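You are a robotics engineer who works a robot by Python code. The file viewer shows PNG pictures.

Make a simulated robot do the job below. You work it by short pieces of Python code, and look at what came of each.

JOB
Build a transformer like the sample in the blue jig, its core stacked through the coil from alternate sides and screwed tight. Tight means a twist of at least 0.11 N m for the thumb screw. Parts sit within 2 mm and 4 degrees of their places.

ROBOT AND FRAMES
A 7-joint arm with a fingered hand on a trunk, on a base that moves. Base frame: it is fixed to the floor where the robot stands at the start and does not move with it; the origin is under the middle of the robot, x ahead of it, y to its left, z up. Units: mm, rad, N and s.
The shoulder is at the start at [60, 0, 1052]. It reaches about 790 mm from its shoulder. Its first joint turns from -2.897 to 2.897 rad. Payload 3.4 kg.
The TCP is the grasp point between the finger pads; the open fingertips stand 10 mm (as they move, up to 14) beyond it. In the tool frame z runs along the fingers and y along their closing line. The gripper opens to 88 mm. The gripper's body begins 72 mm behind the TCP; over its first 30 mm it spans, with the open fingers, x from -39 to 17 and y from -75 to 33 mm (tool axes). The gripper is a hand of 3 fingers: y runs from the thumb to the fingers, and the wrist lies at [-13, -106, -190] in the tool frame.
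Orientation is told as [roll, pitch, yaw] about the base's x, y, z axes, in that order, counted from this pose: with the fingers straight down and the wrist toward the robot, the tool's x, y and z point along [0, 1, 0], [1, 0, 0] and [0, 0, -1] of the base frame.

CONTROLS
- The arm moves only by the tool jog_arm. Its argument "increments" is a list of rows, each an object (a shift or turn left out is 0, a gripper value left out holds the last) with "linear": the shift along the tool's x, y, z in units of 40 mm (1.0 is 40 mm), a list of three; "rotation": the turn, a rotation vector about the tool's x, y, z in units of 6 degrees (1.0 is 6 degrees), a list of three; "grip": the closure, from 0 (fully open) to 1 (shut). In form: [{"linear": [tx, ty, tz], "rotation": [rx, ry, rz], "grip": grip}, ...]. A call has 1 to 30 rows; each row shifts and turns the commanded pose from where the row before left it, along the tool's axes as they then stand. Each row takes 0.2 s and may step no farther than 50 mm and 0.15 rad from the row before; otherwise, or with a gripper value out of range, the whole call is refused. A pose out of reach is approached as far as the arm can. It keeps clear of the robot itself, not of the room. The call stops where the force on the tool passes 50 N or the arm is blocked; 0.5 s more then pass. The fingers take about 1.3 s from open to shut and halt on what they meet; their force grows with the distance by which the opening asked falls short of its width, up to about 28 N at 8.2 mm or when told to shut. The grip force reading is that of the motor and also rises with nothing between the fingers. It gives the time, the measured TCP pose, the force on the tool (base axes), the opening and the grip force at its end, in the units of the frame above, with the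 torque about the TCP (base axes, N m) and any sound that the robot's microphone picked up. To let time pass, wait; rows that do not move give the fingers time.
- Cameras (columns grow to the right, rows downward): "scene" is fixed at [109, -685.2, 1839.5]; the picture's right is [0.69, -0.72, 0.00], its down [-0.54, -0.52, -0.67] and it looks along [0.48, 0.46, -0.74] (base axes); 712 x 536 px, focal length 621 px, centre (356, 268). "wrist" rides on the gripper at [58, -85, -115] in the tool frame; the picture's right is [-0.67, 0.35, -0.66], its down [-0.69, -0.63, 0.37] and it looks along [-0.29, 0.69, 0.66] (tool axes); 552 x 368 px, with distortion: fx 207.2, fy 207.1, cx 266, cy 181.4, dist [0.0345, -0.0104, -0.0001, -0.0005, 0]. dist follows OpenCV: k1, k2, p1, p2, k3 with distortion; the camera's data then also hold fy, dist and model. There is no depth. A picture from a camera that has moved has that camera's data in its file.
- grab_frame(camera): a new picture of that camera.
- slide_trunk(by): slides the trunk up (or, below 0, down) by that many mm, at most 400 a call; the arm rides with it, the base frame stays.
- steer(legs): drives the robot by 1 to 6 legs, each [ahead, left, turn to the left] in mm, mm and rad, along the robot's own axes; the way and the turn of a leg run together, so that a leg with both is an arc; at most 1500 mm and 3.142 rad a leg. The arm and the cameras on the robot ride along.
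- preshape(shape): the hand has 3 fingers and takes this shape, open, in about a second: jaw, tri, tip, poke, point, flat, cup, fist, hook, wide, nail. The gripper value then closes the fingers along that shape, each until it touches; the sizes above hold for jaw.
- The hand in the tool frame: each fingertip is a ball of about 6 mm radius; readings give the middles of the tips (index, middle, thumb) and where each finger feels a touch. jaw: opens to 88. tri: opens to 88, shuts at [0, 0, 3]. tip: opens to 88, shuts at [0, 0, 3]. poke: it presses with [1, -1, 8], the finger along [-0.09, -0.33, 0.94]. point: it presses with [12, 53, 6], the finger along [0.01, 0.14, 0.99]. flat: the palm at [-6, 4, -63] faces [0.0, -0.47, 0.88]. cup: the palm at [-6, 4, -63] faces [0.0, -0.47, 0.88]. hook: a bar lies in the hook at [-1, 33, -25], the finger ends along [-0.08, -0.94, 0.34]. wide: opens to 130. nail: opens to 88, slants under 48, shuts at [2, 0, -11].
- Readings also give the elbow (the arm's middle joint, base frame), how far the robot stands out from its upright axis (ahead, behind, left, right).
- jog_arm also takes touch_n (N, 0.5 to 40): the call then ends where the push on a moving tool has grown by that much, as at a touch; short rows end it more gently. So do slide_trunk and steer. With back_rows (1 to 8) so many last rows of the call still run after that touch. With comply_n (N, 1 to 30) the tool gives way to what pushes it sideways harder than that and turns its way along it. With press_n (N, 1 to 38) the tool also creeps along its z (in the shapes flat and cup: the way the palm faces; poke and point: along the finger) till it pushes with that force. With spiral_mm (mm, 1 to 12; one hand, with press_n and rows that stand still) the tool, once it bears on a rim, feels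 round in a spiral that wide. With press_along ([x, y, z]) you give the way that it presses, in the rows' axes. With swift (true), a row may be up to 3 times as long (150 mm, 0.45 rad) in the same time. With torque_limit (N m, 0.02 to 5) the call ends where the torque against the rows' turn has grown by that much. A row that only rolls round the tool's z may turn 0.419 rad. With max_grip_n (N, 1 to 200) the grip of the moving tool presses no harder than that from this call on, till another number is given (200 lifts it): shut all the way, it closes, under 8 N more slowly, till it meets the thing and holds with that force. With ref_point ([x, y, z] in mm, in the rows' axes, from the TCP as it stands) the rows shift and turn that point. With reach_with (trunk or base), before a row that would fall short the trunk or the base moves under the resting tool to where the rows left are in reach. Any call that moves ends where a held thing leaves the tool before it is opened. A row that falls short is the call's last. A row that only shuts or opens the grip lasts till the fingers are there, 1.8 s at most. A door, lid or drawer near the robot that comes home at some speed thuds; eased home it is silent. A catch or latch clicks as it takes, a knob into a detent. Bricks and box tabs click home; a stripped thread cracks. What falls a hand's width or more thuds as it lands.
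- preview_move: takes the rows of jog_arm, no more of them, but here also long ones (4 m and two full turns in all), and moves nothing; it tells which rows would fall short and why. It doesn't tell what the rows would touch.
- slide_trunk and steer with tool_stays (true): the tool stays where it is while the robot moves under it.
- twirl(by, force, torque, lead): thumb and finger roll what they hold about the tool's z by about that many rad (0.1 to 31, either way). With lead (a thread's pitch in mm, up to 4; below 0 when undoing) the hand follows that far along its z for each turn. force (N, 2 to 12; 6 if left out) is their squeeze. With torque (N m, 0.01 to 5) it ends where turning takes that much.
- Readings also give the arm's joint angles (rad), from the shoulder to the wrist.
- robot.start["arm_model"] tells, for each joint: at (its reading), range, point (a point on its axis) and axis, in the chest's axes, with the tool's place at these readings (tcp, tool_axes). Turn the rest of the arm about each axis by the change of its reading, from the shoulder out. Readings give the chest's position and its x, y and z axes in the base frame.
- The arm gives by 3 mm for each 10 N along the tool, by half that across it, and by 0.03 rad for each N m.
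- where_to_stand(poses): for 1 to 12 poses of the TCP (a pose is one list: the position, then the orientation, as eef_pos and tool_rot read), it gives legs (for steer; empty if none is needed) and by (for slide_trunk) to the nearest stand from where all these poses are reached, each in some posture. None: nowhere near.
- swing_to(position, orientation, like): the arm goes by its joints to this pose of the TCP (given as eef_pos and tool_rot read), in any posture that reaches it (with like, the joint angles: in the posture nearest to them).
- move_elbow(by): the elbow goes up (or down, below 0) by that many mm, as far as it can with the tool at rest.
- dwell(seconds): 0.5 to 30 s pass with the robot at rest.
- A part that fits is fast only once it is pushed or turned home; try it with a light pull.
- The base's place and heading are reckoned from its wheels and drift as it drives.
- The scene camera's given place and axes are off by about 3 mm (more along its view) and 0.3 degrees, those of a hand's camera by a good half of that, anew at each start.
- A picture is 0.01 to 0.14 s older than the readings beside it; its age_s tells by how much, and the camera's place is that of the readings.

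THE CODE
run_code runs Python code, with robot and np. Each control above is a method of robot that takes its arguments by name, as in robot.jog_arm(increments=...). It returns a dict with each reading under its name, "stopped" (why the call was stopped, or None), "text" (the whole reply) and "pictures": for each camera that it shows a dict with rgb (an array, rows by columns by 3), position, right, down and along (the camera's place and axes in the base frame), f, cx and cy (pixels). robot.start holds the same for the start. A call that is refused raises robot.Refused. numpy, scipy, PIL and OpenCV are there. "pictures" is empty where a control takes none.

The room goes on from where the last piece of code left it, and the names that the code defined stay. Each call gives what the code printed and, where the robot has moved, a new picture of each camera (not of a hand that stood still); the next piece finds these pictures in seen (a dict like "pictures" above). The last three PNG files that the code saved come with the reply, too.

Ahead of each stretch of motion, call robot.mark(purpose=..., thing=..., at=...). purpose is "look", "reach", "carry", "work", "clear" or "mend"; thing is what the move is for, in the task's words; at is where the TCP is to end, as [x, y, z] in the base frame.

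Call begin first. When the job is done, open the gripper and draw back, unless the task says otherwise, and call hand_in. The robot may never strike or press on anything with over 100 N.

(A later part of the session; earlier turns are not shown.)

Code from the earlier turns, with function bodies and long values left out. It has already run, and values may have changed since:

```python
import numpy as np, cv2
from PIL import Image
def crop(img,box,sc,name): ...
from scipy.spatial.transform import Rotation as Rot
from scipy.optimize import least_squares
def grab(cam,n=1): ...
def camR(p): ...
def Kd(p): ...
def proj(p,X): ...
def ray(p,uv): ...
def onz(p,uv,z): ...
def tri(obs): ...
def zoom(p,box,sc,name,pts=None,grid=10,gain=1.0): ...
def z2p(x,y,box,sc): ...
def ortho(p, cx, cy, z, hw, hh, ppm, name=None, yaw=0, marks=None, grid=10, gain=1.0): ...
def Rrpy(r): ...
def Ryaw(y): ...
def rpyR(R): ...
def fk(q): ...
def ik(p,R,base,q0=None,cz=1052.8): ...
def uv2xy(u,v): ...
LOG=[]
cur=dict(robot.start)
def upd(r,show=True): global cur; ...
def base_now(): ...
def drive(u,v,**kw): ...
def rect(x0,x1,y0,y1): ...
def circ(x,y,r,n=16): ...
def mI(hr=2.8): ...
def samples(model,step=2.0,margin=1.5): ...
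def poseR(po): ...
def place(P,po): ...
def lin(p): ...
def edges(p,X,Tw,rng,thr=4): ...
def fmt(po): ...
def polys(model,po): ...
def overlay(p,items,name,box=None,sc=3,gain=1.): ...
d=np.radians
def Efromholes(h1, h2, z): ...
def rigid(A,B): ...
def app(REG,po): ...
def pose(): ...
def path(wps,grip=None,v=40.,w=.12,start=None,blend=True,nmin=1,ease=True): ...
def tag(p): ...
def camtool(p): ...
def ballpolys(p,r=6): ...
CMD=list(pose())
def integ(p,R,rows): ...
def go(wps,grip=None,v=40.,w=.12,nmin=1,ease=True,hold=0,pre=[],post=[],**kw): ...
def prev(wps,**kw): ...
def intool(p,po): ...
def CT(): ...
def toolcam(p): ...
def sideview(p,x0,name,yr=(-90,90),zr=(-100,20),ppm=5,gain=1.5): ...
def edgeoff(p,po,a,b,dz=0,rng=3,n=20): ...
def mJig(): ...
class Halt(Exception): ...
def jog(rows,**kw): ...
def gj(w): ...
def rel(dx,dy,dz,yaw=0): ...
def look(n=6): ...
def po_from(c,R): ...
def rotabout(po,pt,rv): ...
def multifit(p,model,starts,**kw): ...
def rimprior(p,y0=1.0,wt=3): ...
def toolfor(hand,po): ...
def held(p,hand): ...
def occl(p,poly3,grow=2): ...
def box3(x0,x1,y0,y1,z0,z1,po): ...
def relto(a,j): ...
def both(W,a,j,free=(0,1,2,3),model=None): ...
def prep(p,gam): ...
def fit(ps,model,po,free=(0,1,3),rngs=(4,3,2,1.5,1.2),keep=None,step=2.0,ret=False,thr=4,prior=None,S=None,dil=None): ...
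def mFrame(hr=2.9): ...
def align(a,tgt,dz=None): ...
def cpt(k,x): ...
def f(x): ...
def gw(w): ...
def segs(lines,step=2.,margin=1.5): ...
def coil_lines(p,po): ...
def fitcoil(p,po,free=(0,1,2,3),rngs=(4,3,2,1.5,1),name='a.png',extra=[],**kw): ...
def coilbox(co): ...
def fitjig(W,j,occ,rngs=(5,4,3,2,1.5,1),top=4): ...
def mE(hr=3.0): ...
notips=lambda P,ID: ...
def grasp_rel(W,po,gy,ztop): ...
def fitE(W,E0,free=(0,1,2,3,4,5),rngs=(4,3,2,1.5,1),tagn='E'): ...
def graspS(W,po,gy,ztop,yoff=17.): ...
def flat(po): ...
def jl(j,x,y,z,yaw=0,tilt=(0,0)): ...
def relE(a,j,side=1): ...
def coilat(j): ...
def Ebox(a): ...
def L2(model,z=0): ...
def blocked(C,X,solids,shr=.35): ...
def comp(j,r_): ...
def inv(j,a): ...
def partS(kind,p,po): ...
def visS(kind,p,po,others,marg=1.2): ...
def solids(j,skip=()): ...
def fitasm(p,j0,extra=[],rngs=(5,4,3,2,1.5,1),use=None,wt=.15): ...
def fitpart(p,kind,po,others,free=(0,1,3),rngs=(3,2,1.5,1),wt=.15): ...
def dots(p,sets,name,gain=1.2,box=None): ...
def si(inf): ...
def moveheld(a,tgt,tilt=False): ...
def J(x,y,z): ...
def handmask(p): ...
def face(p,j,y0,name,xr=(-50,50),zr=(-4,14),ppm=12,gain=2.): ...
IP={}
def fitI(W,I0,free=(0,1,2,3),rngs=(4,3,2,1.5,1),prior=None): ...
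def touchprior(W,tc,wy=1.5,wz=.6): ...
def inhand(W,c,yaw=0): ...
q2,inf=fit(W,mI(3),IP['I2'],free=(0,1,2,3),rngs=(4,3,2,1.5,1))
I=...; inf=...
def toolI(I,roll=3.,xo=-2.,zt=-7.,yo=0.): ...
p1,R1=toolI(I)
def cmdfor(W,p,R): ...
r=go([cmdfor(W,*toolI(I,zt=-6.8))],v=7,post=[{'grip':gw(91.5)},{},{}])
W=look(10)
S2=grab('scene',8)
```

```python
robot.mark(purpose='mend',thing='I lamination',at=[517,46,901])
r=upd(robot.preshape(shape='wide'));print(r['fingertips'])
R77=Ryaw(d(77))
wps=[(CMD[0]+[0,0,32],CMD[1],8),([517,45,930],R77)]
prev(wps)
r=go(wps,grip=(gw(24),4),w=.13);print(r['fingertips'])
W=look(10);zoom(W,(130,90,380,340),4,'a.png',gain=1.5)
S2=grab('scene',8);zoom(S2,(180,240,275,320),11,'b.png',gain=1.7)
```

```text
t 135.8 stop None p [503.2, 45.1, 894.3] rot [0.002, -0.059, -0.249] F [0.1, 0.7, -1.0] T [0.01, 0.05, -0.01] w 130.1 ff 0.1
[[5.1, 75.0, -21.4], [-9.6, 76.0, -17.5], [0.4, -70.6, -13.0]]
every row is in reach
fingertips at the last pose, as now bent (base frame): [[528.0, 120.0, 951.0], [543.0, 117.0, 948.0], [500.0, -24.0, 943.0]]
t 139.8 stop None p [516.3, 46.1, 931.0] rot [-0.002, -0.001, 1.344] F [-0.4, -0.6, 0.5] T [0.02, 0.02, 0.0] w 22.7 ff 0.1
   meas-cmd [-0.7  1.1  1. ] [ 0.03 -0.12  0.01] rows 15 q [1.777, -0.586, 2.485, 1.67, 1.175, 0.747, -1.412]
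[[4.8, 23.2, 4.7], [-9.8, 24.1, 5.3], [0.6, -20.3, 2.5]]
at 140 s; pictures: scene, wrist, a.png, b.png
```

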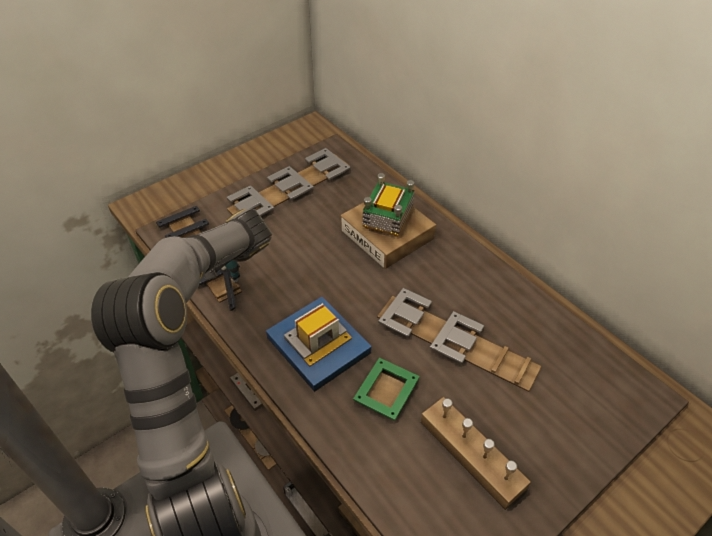

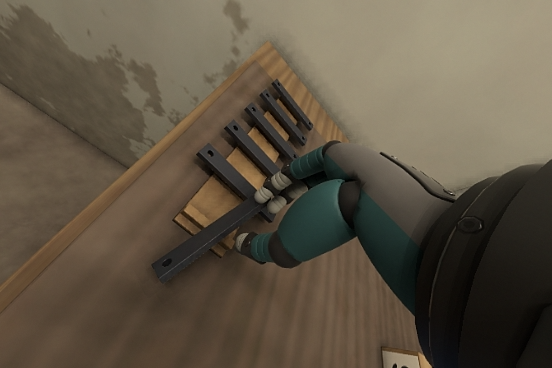

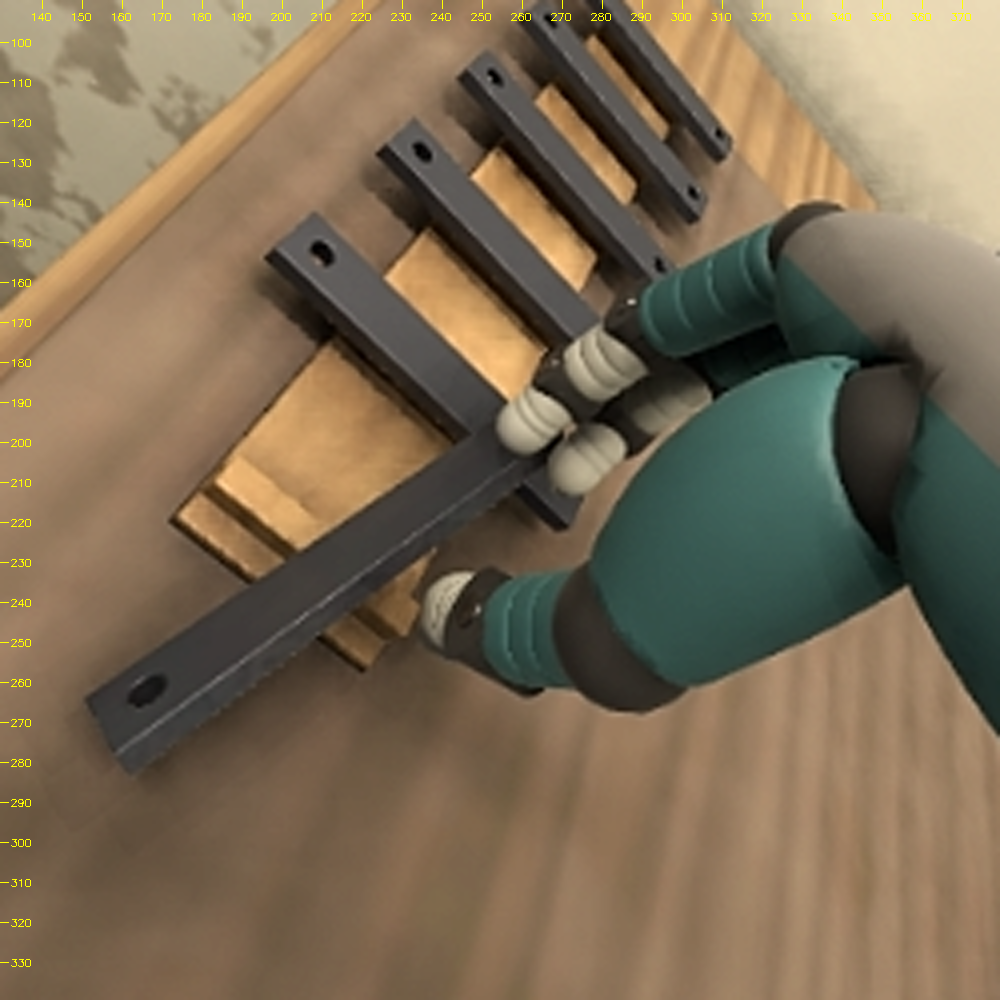

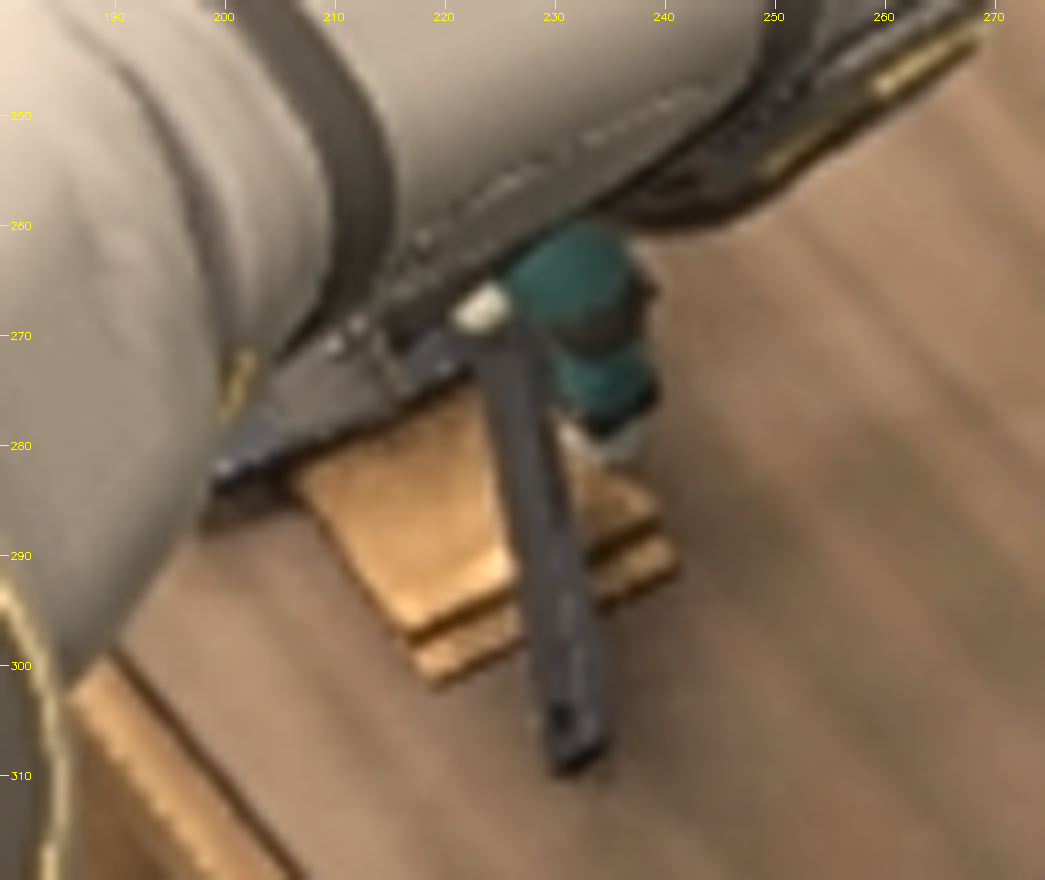

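```python
import inspect
W=look(8); S=grab('scene',8)
zoom(W,(0,0,552,368),2,'w.png',grid=20)
zoom(S,(150,200,300,340),7,'s.png')
Image.fromarray(S['rgb']).save('s_all.png')
print({k:v for k,v in cur.items() if k not in('pictures','text')})
print(cur['text'])
```

```text
{'stopped': None, 'time_s': 139.8, 'eef_pos': [516.3, 46.1, 931.0], 'tool_rot': [-0.002, -0.001, 1.344], 'ft_force': [-0.4, -0.6, 0.5], 'wrist_torque': [0.02, 0.02, 0.0], 'gripper_width': 22.7, 'finger_force': 0.1, 'shape': 'wide', 'fingertips': [[4.8, 23.2, 4.7], [-9.8, 24.1, 5.3], [0.6, -20.3, 2.5]], 'touch': [[0.4, 24.8, 7.5], [-6.1, 27.6, 7.3], None], 'joint angles': [1.777, -0.586, 2.485, 1.67, 1.175, 0.747, -1.412], 'elbow': [252.9, -191.8, 1254.2], "joints allow a turn about the tool's z of": [0.873, -1.396], 'trunk travel left (down, up)': [-526.0, 64.0], 'robot x, y, heading': [121.3, -335.0, -0.141], 'stands out': [388.0, 261.0, 483.0, 269.0], 'chest position': [120.5, -335.1, 1053.4], 'chest axes': [[0.9908, -0.1351, 0.0002], [0.1351, 0.9908, -0.0006], [-0.0001, 0.0006, 1.0]]}
time_s: 139.8
eef_pos: [516.3, 46.1, 931.0]
tool_rot: [-0.002, -0.001, 1.344]
ft_force: [-0.4, -0.6, 0.5]
wrist_torque: [0.02, 0.02, 0.0]
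gripper_width: 22.7
finger_force: 0.1
shape: wide
fingertips: [[4.8, 23.2, 4.7], [-9.8, 24.1, 5.3], [0.6, -20.3, 2.5]]
touch: [[0.4, 24.8, 7.5], [-6.1, 27.6, 7.3], -]
joint angles: [1.777, -0.586, 2.485, 1.67, 1.175, 0.747, -1.412]
elbow: [252.9, -191.8, 1254.2]
joints allow a turn about the tool's z of: [0.873, -1.396]
trunk travel left (down, up): [-526.0, 64.0]
robot x, y, heading: [121.3, -335.0, -0.141]
stands out: [388.0, 261.0, 483.0, 269.0]
chest position: [120.5, -335.1, 1053.4]
chest axes: [[0.9908, -0.1351, 0.0002], [0.1351, 0.9908, -0.0006], [-0.0001, 0.0006, 1.0]]
at 140 s; pictures: w.png, s.png, s_all.png
```

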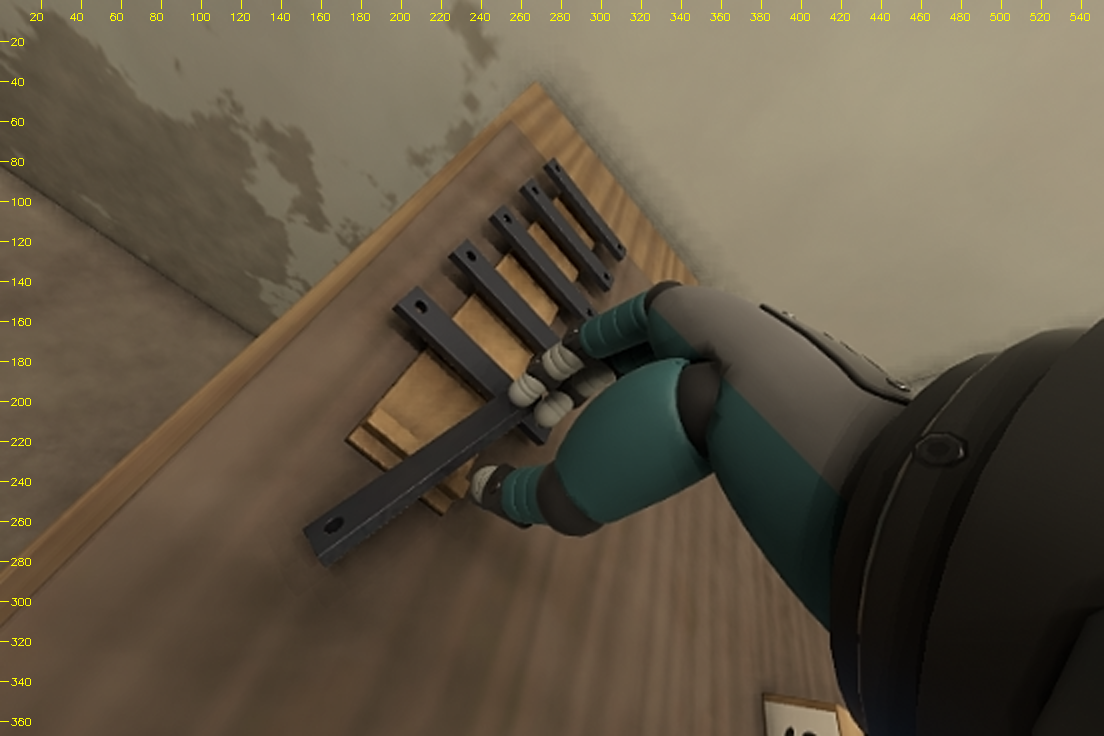

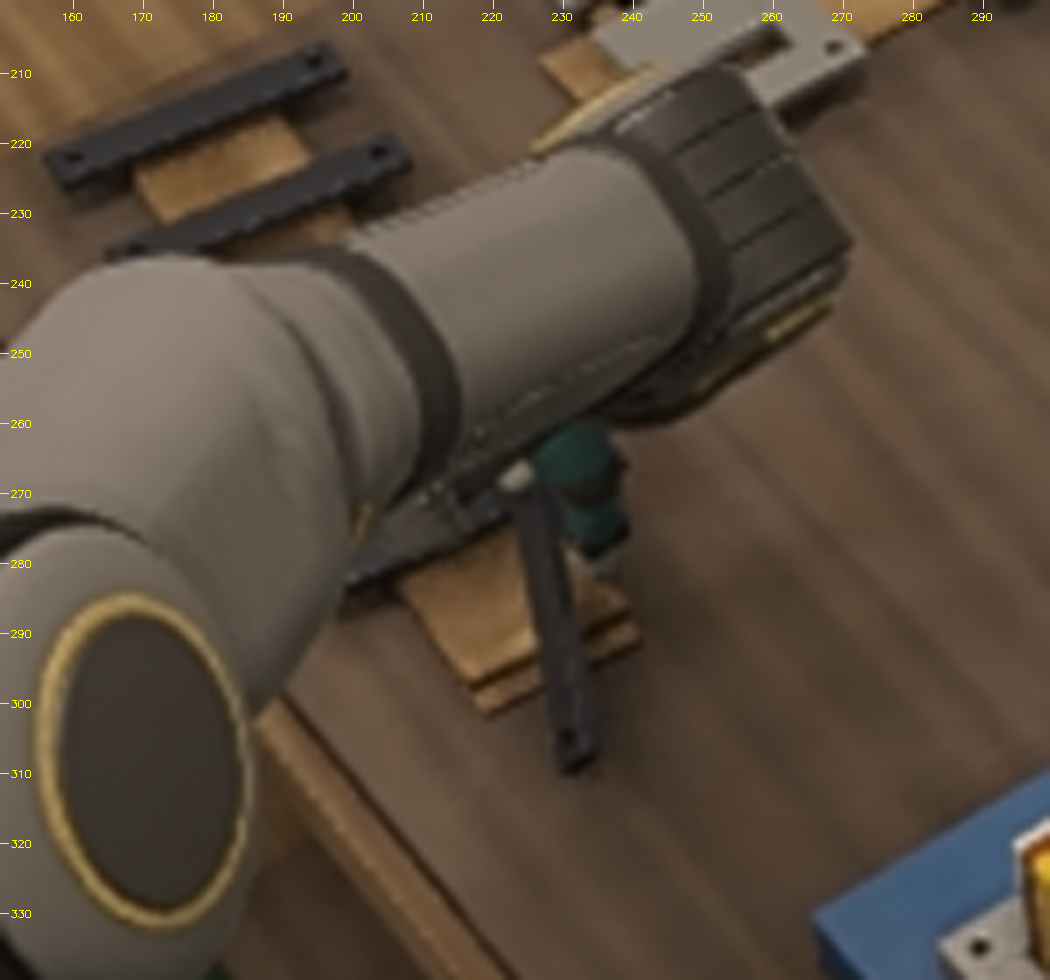

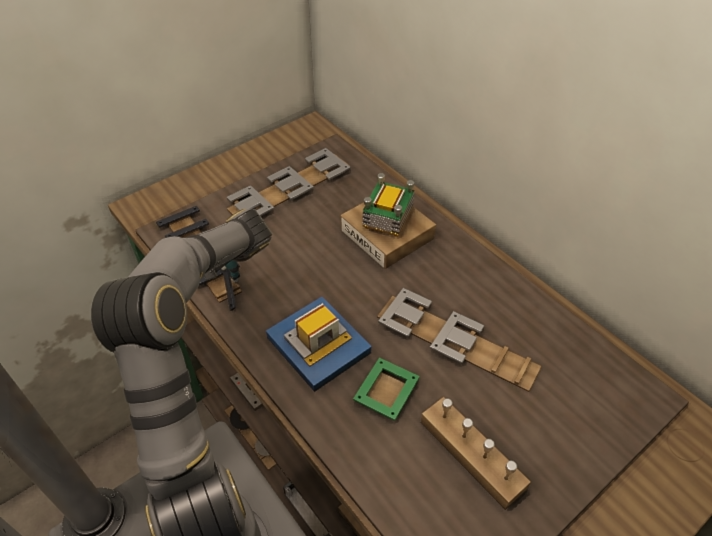

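```python
zoom(W,(140,130,320,295),6,'w.png',grid=10,gain=1.8)
zoom(S,(205,255,250,318),15,'s.png',grid=5,gain=1.8)
X,e=tri([(W,(167,261.5)),(S,(231,304.8))]);print(X,e)
print(W['tp'],W['tR'].T@(X-W['tp']))
```

```text
[478.55287882   4.14175883 903.25656288] [array([0.19, 0.13]), array([-0.07,  0.01])]
[517.  45. 930.] [ 28.36792446 -48.46046137  26.63893717]
at 140 s; pictures: w.png, s.png
```

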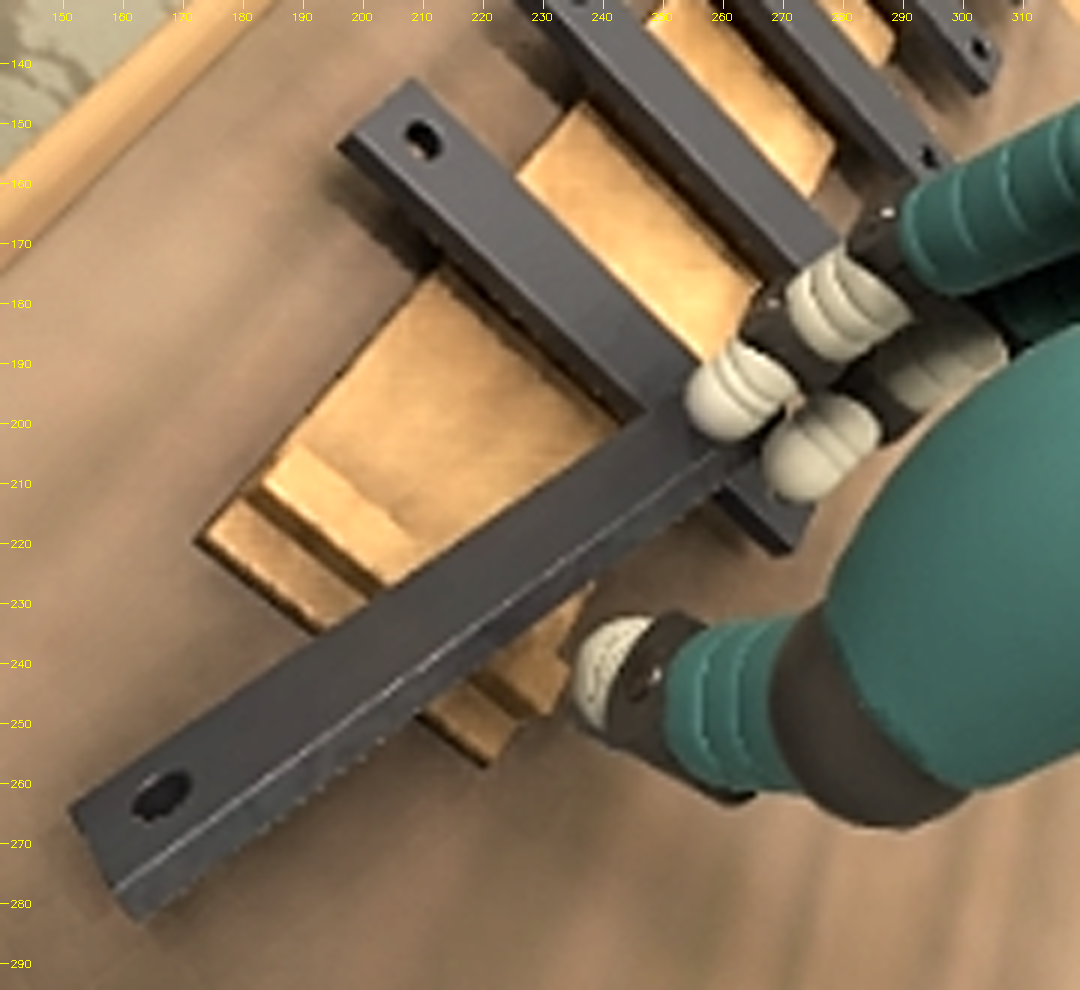

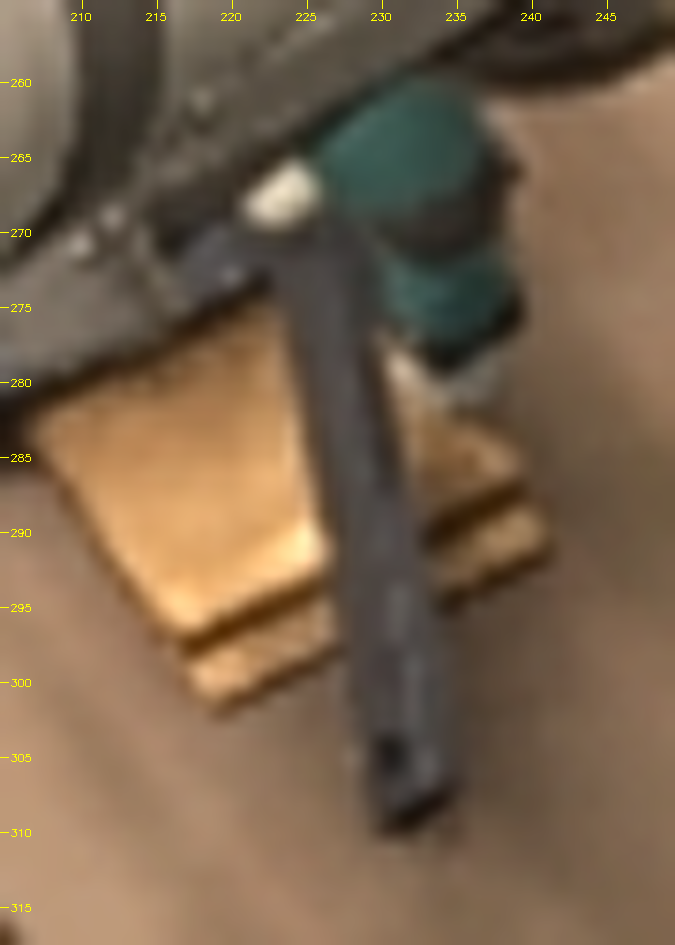

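```python
def pl_dist(p,A,B,uv):
    # distance in px of uv from the projected 3D segment
    q=proj(p,np.linspace(A,B,200));dd=np.linalg.norm(q-uv,axis=1);i=min(max(dd.argmin(),0),198);t=q[i+1]-q[i];t/=np.linalg.norm(t)
    return (np.array(uv)-q[i])@[-t[1],t[0]]
S2=dict(S);S2['position']=S['position']+[0,-5.5,0]
def f(x):
    po=x;P=lambda *a:place([a],po)[0]
    r=[]
    r+=list(proj(W,P(-48,8,0))[0]-(151.5,264.3))+list(proj(W,P(-48,-8,0))[0]-(158.8,277.3))+list(proj(W,P(-48,-8,-5))[0]-(162.8,283))+list(proj(W,P(-40,0,0))[0]-(166.6,262))
    for uv in[(192,234.8),(203,227.3),(243,199.8)]: r.append(pl_dist(W,P(-50,8,0),P(60,8,0),uv))
    for uv in[(181,261.5),(207,243),(256.5,206.5)]: r.append(pl_dist(W,P(-50,-8,0),P(60,-8,0),uv))
    for uv in[(208.3,248.6),(237.8,226),(258,211.5)]: r.append(pl_dist(W,P(-50,-8,-5),P(60,-8,-5),uv))
    r+=list(.5*(proj(S2,P(-40,0,0))[0]-(230.7,304.7)))
    for uv in[(223.3,277),(226,292)]: r.append(.5*pl_dist(S2,P(-50,8,0),P(60,8,0),uv))
    return r
r=least_squares(f,[495,38,910,d(62),0,0],x_scale=[1,1,1,.02,.02,.02]);I1=r.x;print(fmt(I1),np.round(r.fun,1))
C=box3(-48,48,-8,8,-5,0,I1);print(C.round(1));print(((C-W['tp'])@W['tR']).round(1))
for t in cur['fingertips']+cur['touch'][:2]:
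    print(t,(poseR(I1).T@(W['tp']+W['tR']@t-I1[:3])).round(1))
overlay(W,[polys(mI(3),I1),[C[:4]],ballpolys(W,5.5)],'w.png',gain=1.8)
overlay(S2,[polys(mI(3),I1),[C[:4]]],'s.png',gain=1.8)
```

```text
500.53 38.61 906.38 yaw 57.88 tilt -15.90 -56.57 [-0.5 -0.8  0.1  0.9 -0.2 -0.1  0.5 -0.2 -0.5 -0.5 -0.6 -0.3  0.3  0.2
  0.3  0.   0.6 -0.2  0.2  0.3  0.2]
[[483.9  -5.9 894.9]
 [530.7  72.3 925.2]
 [525.1  80.4 912.6]
 [478.4   2.2 882.3]
 [479.9  -4.6 897.5]
 [526.6  73.6 927.8]
 [521.1  81.8 915.2]
 [474.4   3.6 884.9]]
[[ 20.9 -57.1  35. ]
 [ -7.2  29.6   4.9]
 [  0.1  36.3  17.4]
 [ 28.1 -50.4  47.6]
 [ 25.1 -56.7  32.4]
 [ -3.   30.1   2.2]
 [  4.3  36.8  14.8]
 [ 32.3 -49.9  45. ]]
[4.8, 23.2, 4.7] [38.8 -5.4  4.6]
[-9.8, 24.1, 5.3] [ 43.6 -11.2  -7.9]
[0.6, -20.3, 2.5] [  1.4 -27.3  -1.5]
[0.4, 24.8, 7.5] [40.6 -4.5 -0.4]
[-6.1, 27.6, 7.3] [45.1 -6.4 -5.6]
at 140 s; pictures: w.png, s.png
```

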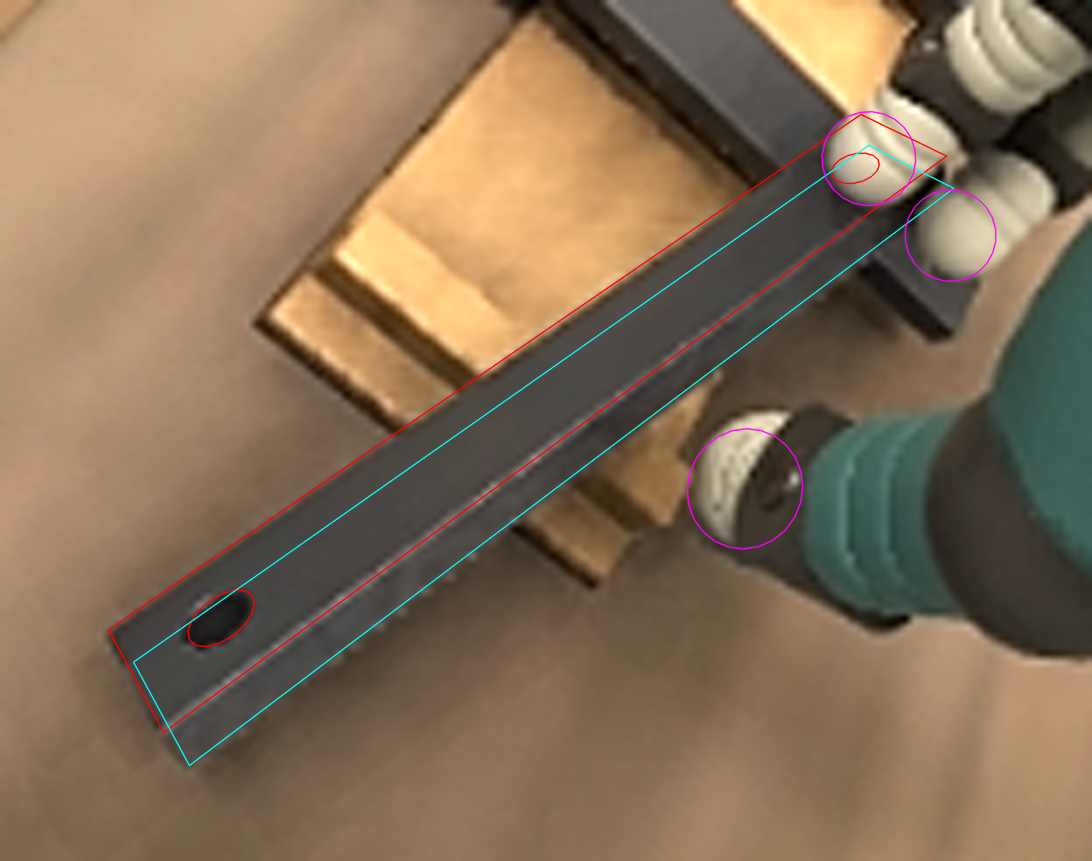

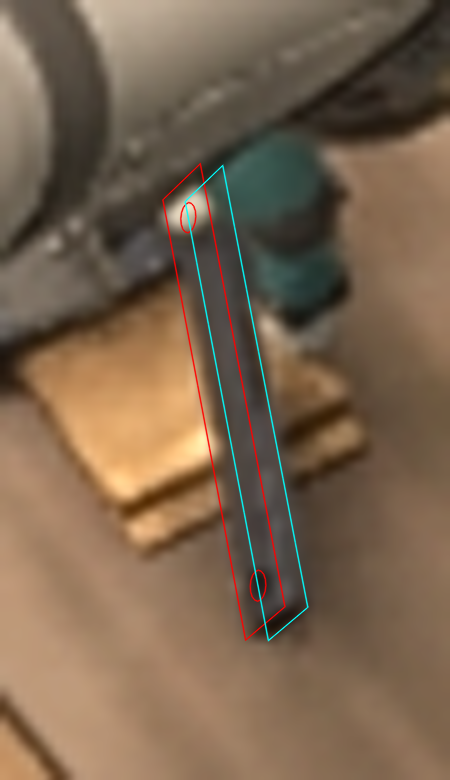

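```python
print(set(l.get('shape') for l in LOG))
for l in LOG[-14:]: print(l['time_s'],l.get('shape'),l['gripper_width'],l['finger_force'],l.get('fingertips'),l.get('touch'),l['eef_pos'],l['stopped'])
print('--- jaw')
seenw=set()
for l in LOG:
    if l.get('shape')=='jaw' and round(l['gripper_width']/4) not in seenw:
        seenw.add(round(l['gripper_width']/4));print(l['gripper_width'],l['finger_force'],l['fingertips'])
print(robot.start['text'])
I2=fitI(W,np.r_[510.9,89.7,899.5,d(-12.9),0,0],free=(0,1,3))
for uv,z in[((172.2,219.6),889),((220.5,257.3),883.5),((180.5,211.5),889),((183,209.8),894.5),((189.2,203.2),894.5),((231,248.3),889)]: print(uv,onz(W,uv,z).round(1))
zoom(W,(165,190,250,265),12,'w.png',grid=5,gain=1.4)
```

```text
{'wide', 'jaw'}
113.5 wide 57.8 12.7 [[6.6, 34.7, 3.2], [-9.6, 35.3, 2.7], [-0.4, -35.5, 3.0]] [[5.5, 31.1, 3.1], [-11.1, 30.9, 2.9], [0.2, -32.8, 1.6]] [559.0, -145.3, 922.6] None
114.8 wide 57.9 13.2 [[4.6, 35.4, 3.3], [-9.7, 35.9, 2.6], [-0.4, -35.5, 3.0]] [[4.8, 31.2, 2.7], [-8.7, 31.0, 2.6], [0.5, -32.8, 2.8]] [559.6, -145.4, 918.5] None
116.0 wide 66.6 0.1 [[5.5, 39.0, 3.3], [-9.3, 38.4, 3.5], [-0.4, -41.2, 1.7]] None [559.2, -145.7, 918.6] None
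118.8 wide 66.2 0.0 [[5.5, 39.0, 3.3], [-9.3, 38.4, 3.5], [1.0, -40.6, 2.3]] [None, None, [-5.3, -40.3, 2.4]] [585.7, -131.8, 917.4] None
120.7 wide 66.9 0.0 [[5.5, 39.0, 3.3], [-9.3, 38.4, 3.5], [0.4, -40.3, 2.9]] [None, None, [-7.0, -40.0, 2.1]] [584.0, -137.9, 916.7] None
122.4 wide 64.9 0.0 [[5.5, 39.0, 3.3], [-9.3, 38.4, 3.5], [1.0, -39.9, 2.4]] [None, None, [-3.8, -39.7, 1.3]] [583.2, -140.5, 917.1] None
125.2 wide 108.2 0.0 [[5.4, 58.6, -2.7], [-9.3, 60.0, -3.0], [-0.5, -59.5, -4.3]] None [498.2, 41.0, 917.6] None
126.5 wide 108.2 0.1 [[5.4, 58.6, -2.7], [-9.3, 60.0, -3.0], [-0.5, -59.5, -4.3]] None [500.4, 41.5, 893.5] None
127.9 wide 94.4 3.7 [[5.7, 53.9, 0.3], [-9.1, 50.3, 2.3], [-0.1, -51.7, -0.2]] [[6.3, 48.9, -6.2], [-7.9, 47.2, -3.0], [-0.3, -47.2, -6.0]] [499.5, 41.5, 894.8] None
130.2 wide 91.6 0.7 [[5.2, 51.6, 1.1], [-9.1, 53.2, 1.7], [0.4, -52.8, 0.6]] [[4.7, 47.5, 2.5], None, [-0.4, -49.3, 3.4]] [500.2, 42.1, 903.9] None
131.9 wide 108.7 0.0 [[5.4, 58.4, -3.8], [-8.2, 59.9, -2.1], [0.8, -59.4, -3.7]] None [501.3, 42.1, 907.0] None
134.9 wide 91.5 0.0 [[4.8, 56.4, -0.7], [-10.0, 56.8, 1.4], [0.2, -55.8, -0.7]] [[0.9, 53.5, -4.4], [-6.0, 59.4, -4.9], None] [503.1, 45.0, 894.1] stopped in row 7: the held thing left the tool; the commanded pose is now the measured one
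135.8 wide 130.1 0.1 [[5.1, 75.0, -21.4], [-9.6, 76.0, -17.5], [0.4, -70.6, -13.0]] [[0.9, 75.0, -21.8], [-5.3, 77.3, -22.6], None] [503.2, 45.1, 894.3] None
139.8 wide 22.7 0.1 [[4.8, 23.2, 4.7], [-9.8, 24.1, 5.3], [0.6, -20.3, 2.5]] [[0.4, 24.8, 7.5], [-6.1, 27.6, 7.3], None] [516.3, 46.1, 931.0] None
--- jaw
87.6 0.2 [[5.2, 48.6, 2.1], [-8.9, 50.3, 2.1], [0.1, -50.5, 1.6]]
82.0 0.1 [[4.5, 41.9, 4.7], [-9.4, 46.1, 5.1], [-0.2, -44.2, 2.4]]
32.0 0.0 [[5.6, 20.8, 3.3], [-8.1, 21.8, 2.5], [-0.7, -22.4, 2.4]]
13.7 22.7 [[1.9, 10.9, 1.6], [-7.7, 12.9, 2.9], [-1.0, -11.7, 1.0]]
7.3 17.6 [[4.4, 6.3, 3.1], [-8.6, 6.6, 1.5], [0.8, -2.0, -0.4]]
time_s: 0.0
eef_pos: [229.8, -252.2, 1137.4]
tool_rot: [-0.001, 0.0, -0.001]
ft_force: [0.6, 0.3, -0.5]
wrist_torque: [0.01, 0.01, 0.0]
gripper_width: 87.5
finger_force: 0.1
shape: jaw
fingertips: [[5.2, 48.6, 2.1], [-8.9, 50.3, 2.1], [0.1, -50.5, 1.6]]
joint angles: [0.806, -0.314, -0.417, 1.913, 0.494, 1.307, -1.299]
elbow: [14.0, 25.4, 1309.3]
trunk travel left (down, up): [-525.0, 65.0]
robot x, y, heading: [-0.1, -1.7, 0.007]
stands out: [294.0, 245.0, 240.0, 308.0]
chest position: [-1.0, -0.6, 1052.8]
chest axes: [[1.0, 0.0, 0.0004], [0.0, 1.0, -0.0001], [-0.0004, 0.0001, 1.0]]
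I 510.90 89.43 899.50 yaw -12.67 {'n': 125, 'med': 0.057, 'inl': 0.97} centre in tool [15.99 41.91 30.49]
(172.2, 219.6) [[472.2  34.  889. ]]
(220.5, 257.3) [[521.9  25.2 883.5]]
(180.5, 211.5) [[474.8  42.3 889. ]]
(183, 209.8) [[474.6  42.  894.5]]
(189.2, 203.2) [[476.5  48.9 894.5]]
(231, 248.3) [[525.9  33.6 889. ]]
at 140 s; pictures: w.png
```

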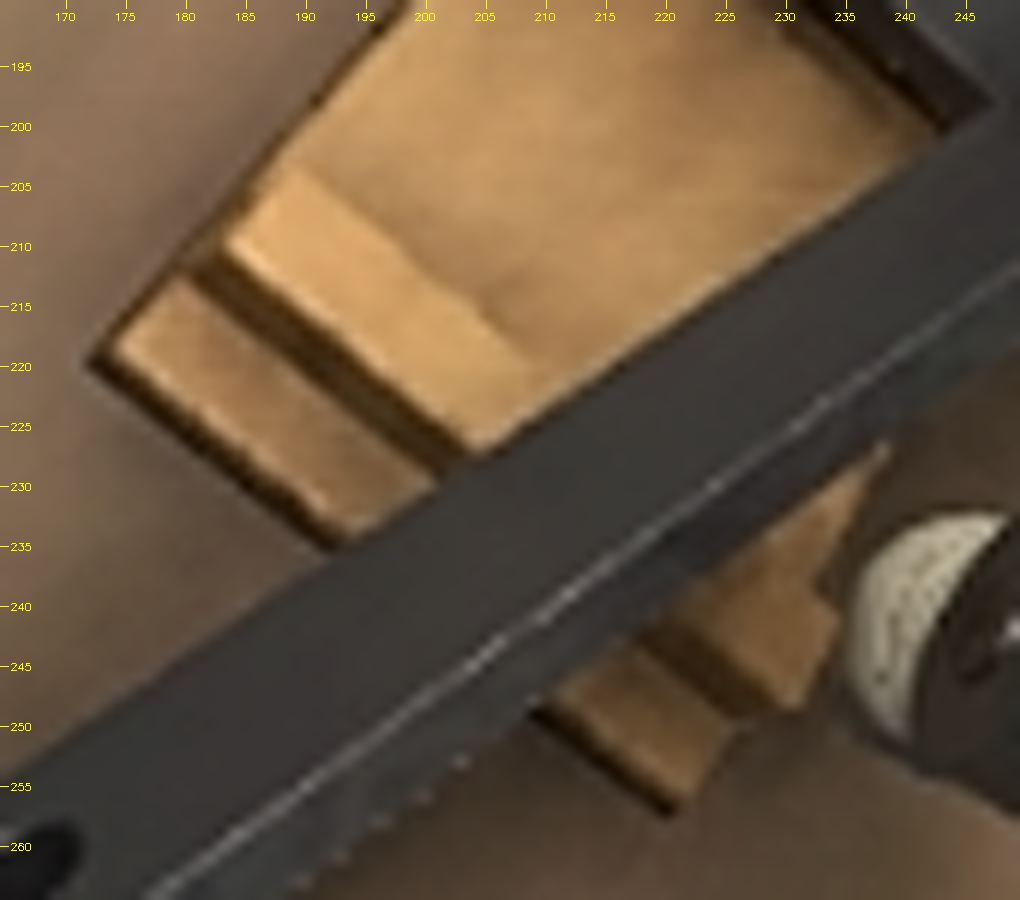

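```python
tgt=CMD[0]+np.array([-16*np.cos(d(62)),-16*np.sin(d(62)),-10.5])
robot.mark(purpose='mend',thing='I lamination',at=[float(a) for a in tgt])
go([(tgt,CMD[1])],v=8)
print(cur['fingertips'],cur.get('touch'))
upd(robot.preshape(shape='tip'));print(cur['fingertips'],cur.get('touch'))
W=look(6);S=grab('scene',4)
zoom(W,(100,100,380,340),4,'w.png',grid=10,gain=1.6)
zoom(S,(190,240,270,330),10,'s.png',grid=5,gain=1.6)
```

```text
t 141.1 stop None p [509.8, 31.2, 921.1] rot [-0.003, -0.001, 1.344] F [0.7, 0.3, -0.2] T [-0.01, -0.02, -0.01] w 23.4 ff 0.0
   meas-cmd [0.31 0.33 1.6 ] [ 0.02 -0.18  0.01] rows 4 q [1.679, -0.6, 2.361, 1.756, 1.295, 0.775, -1.518]
[[4.7, 17.3, 2.5], [-9.6, 17.6, 3.0], [-0.1, -18.6, 3.5]] [[1.2, 18.1, 6.7], [-7.1, 21.7, 6.6], None]
t 142.0 stop None p [509.7, 31.0, 921.0] rot [-0.002, -0.001, 1.344] F [-0.7, -0.6, 0.1] T [0.02, 0.03, 0.02] w 79.4 ff 0.1
[[-0.3, 45.6, 2.9], [-6.7, -3.6, -36.2], [0.2, -48.5, 1.8]] None
at 142 s; pictures: scene, wrist, w.png, s.png
```

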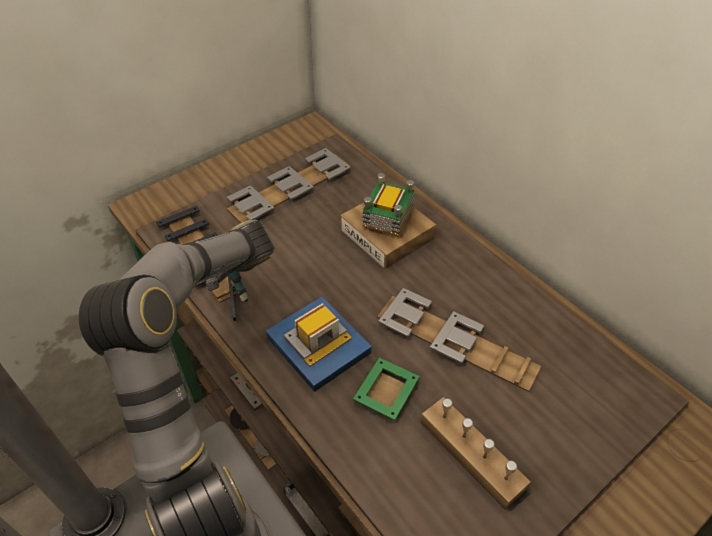

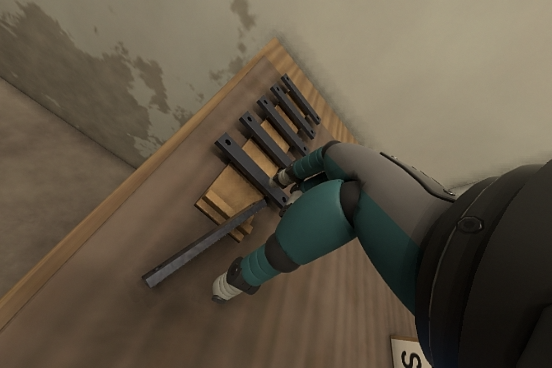

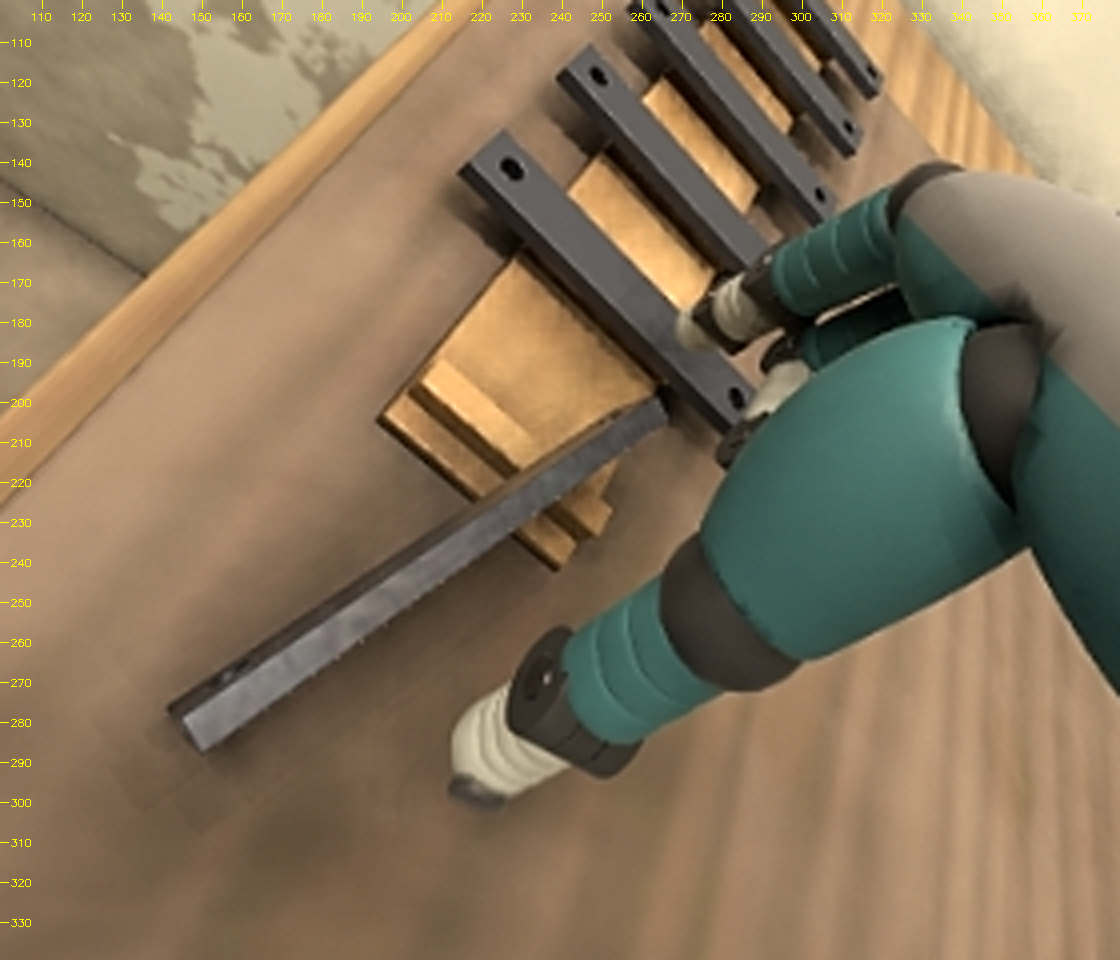

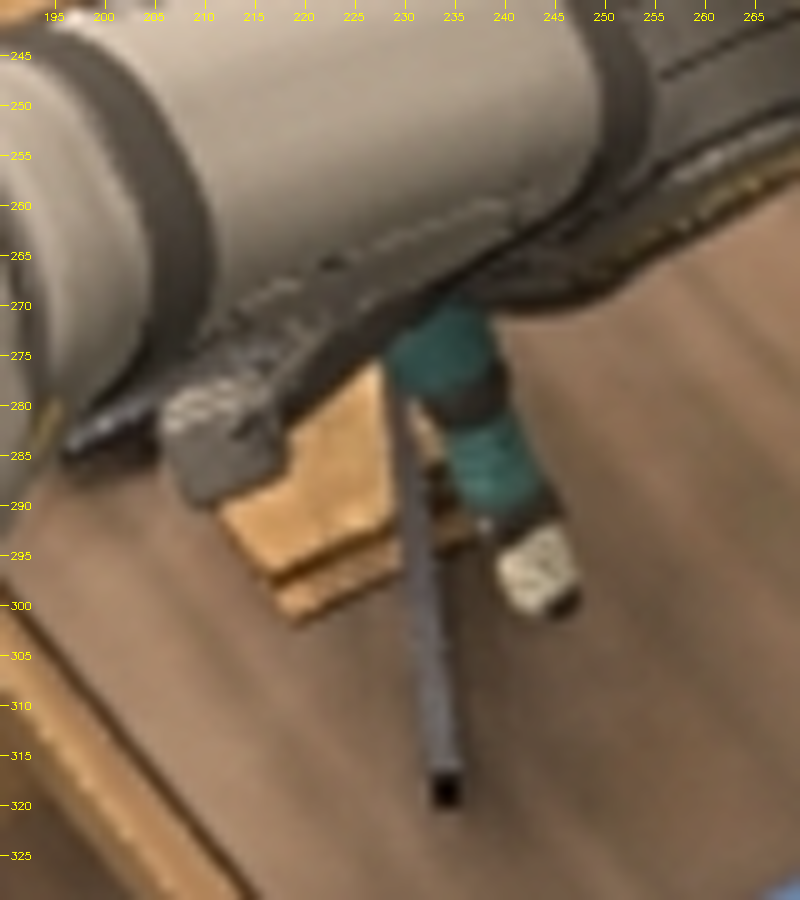

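```python
S2=dict(S);S2['position']=S['position']+[0,-5.5,0]
def edgepose(x):  # x,y,z, yaw, slope, roll : local x along the bar
    return po_from(np.array(x[:3]),Rot.from_euler('ZYX',[x[3],-x[4],x[5]]).as_matrix())
def f(x):
    R=Rot.from_euler('ZYX',[x[3],-x[4],x[5]]).as_matrix();P=lambda *a:R@np.array(a,float)+x[:3]
    r=[]
    for a,uv in[((-48,8,0),(141.2,276.3)),((-48,-8,0),(145,279.3)),((-48,-8,-5),(150,287.2)),((48,-8,0),(263.3,198)),((48,-8,-5),(266.3,204.3))]: r+=list(proj(W,P(*a))[0]-uv)
    r+=list(.5*(proj(S2,P(-48,-8,-2.5))[0]-(233.8,316.6)))
    r.append(2*(P(-48,8,-2.5)[2]-883.5));r.append(10*(x[5]+np.pi/2))
    return r
r=least_squares(f,[495,25,900,d(60),.2,-np.pi/2],x_scale=[1,1,1,.02,.02,.02]);x=r.x;print(x[:3].round(1),np.degrees(x[3:]).round(1),np.round(r.fun,1))
RI=Rot.from_euler('ZYX',[x[3],-x[4],x[5]]).as_matrix();PI=lambda *a:RI@np.array(a,float)+x[:3];xI=x.copy()
for a in[(-48,8,-2.5),(0,8,-2.5),(0,-8,-5),(48,8,-2.5),(48,-8,-2.5)]: print(a,PI(*a).round(1))
yw=xI[3]+np.pi/2;R1=Ryaw(yw);print(R1.round(2))
th=PI(3,-5,-5)-R1[:,1]*(6+5)   # thumb centre 5 mm off the face
p1=th-R1@np.array([0,-31,3]);print(th,p1)
prev([(CMD[0]+[0,0,12],CMD[1]),(p1+[0,0,22],R1),(p1,R1)])
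```

```text
[489.5  18.  898.2] [ 56.3   8.1 -86.8] [-0.4  0.5  0.3 -0.2 -0.  -0.1  0.3  0.5  0.  -0.6 -0.4  0.1 -0.1  0.6]
(-48, 8, -2.5) [465.4 -21.7 883.4]
(0, 8, -2.5) [491.8  17.8 890.2]
(0, -8, -5) [493.4  14.  905.9]
(48, 8, -2.5) [518.2  57.3 897. ]
(48, -8, -2.5) [517.7  54.9 912.8]
[[-0.56 -0.83  0.  ]
 [-0.83  0.56  0.  ]
 [ 0.    0.   -1.  ]]
[504.27664261  10.83335243 903.33685117] [478.50066248  28.05539784 906.33685117]
every row is in reach
fingertips at the last pose, as now bent (base frame): [[439.0, 54.0, 904.0], [485.0, 32.0, 945.0], [519.0, 0.0, 905.0]]
at 142 s; pictures: scene, wrist
```

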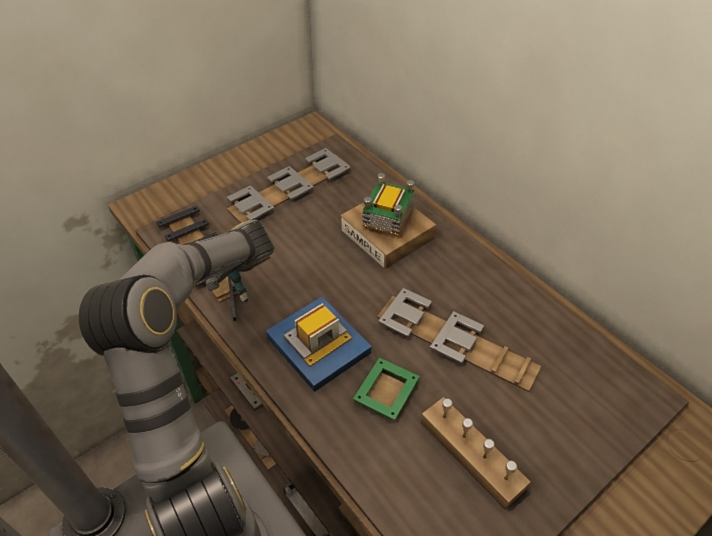

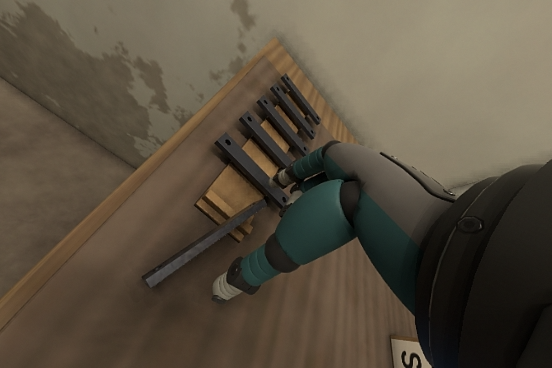

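```python
tb=np.array([0.2,-48.5,1.8]);t0=CMD[0]+CMD[1]@tb;y0=d(77);th1=th-R1[:,1]*2
wps=[]
for s,z in[(.33,920),(.66,919),(1,914)]:
    R=Ryaw(y0+s*(yw-y0));t=t0+s*(th1-t0);t[2]=z;wps.append((t-R@tb,R,8))
wps.append((th1-R1@tb,R1))
robot.mark(purpose='mend',thing='I lamination',at=[float(a) for a in wps[-1][0]])
go(wps,v=30,w=.13)
W=look(4);zoom(W,(100,100,380,340),4,'w.png',grid=10,gain=1.6)
overlay(W,[[np.array([PI(a,-8,b) for a,b in[(-48,0),(48,0),(48,-5),(-48,-5)]])],ballpolys(W,6)[2:]],'w2.png',gain=1.6)
```

```text
t 144.9 stop None p [466.2, 35.6, 904.4] rot [0.001, 0.003, 2.554] F [-0.4, 0.1, 0.6] T [0.01, 0.01, 0.03] w 84.0 ff 0.1
   meas-cmd [ 0.48 -1.23 -0.74] [-0.14 -0.11  0.08] rows 11 q [1.789, -1.0, 2.269, 1.237, 1.257, 1.641, -2.283]
at 145 s; pictures: scene, wrist, w.png, w2.png
```

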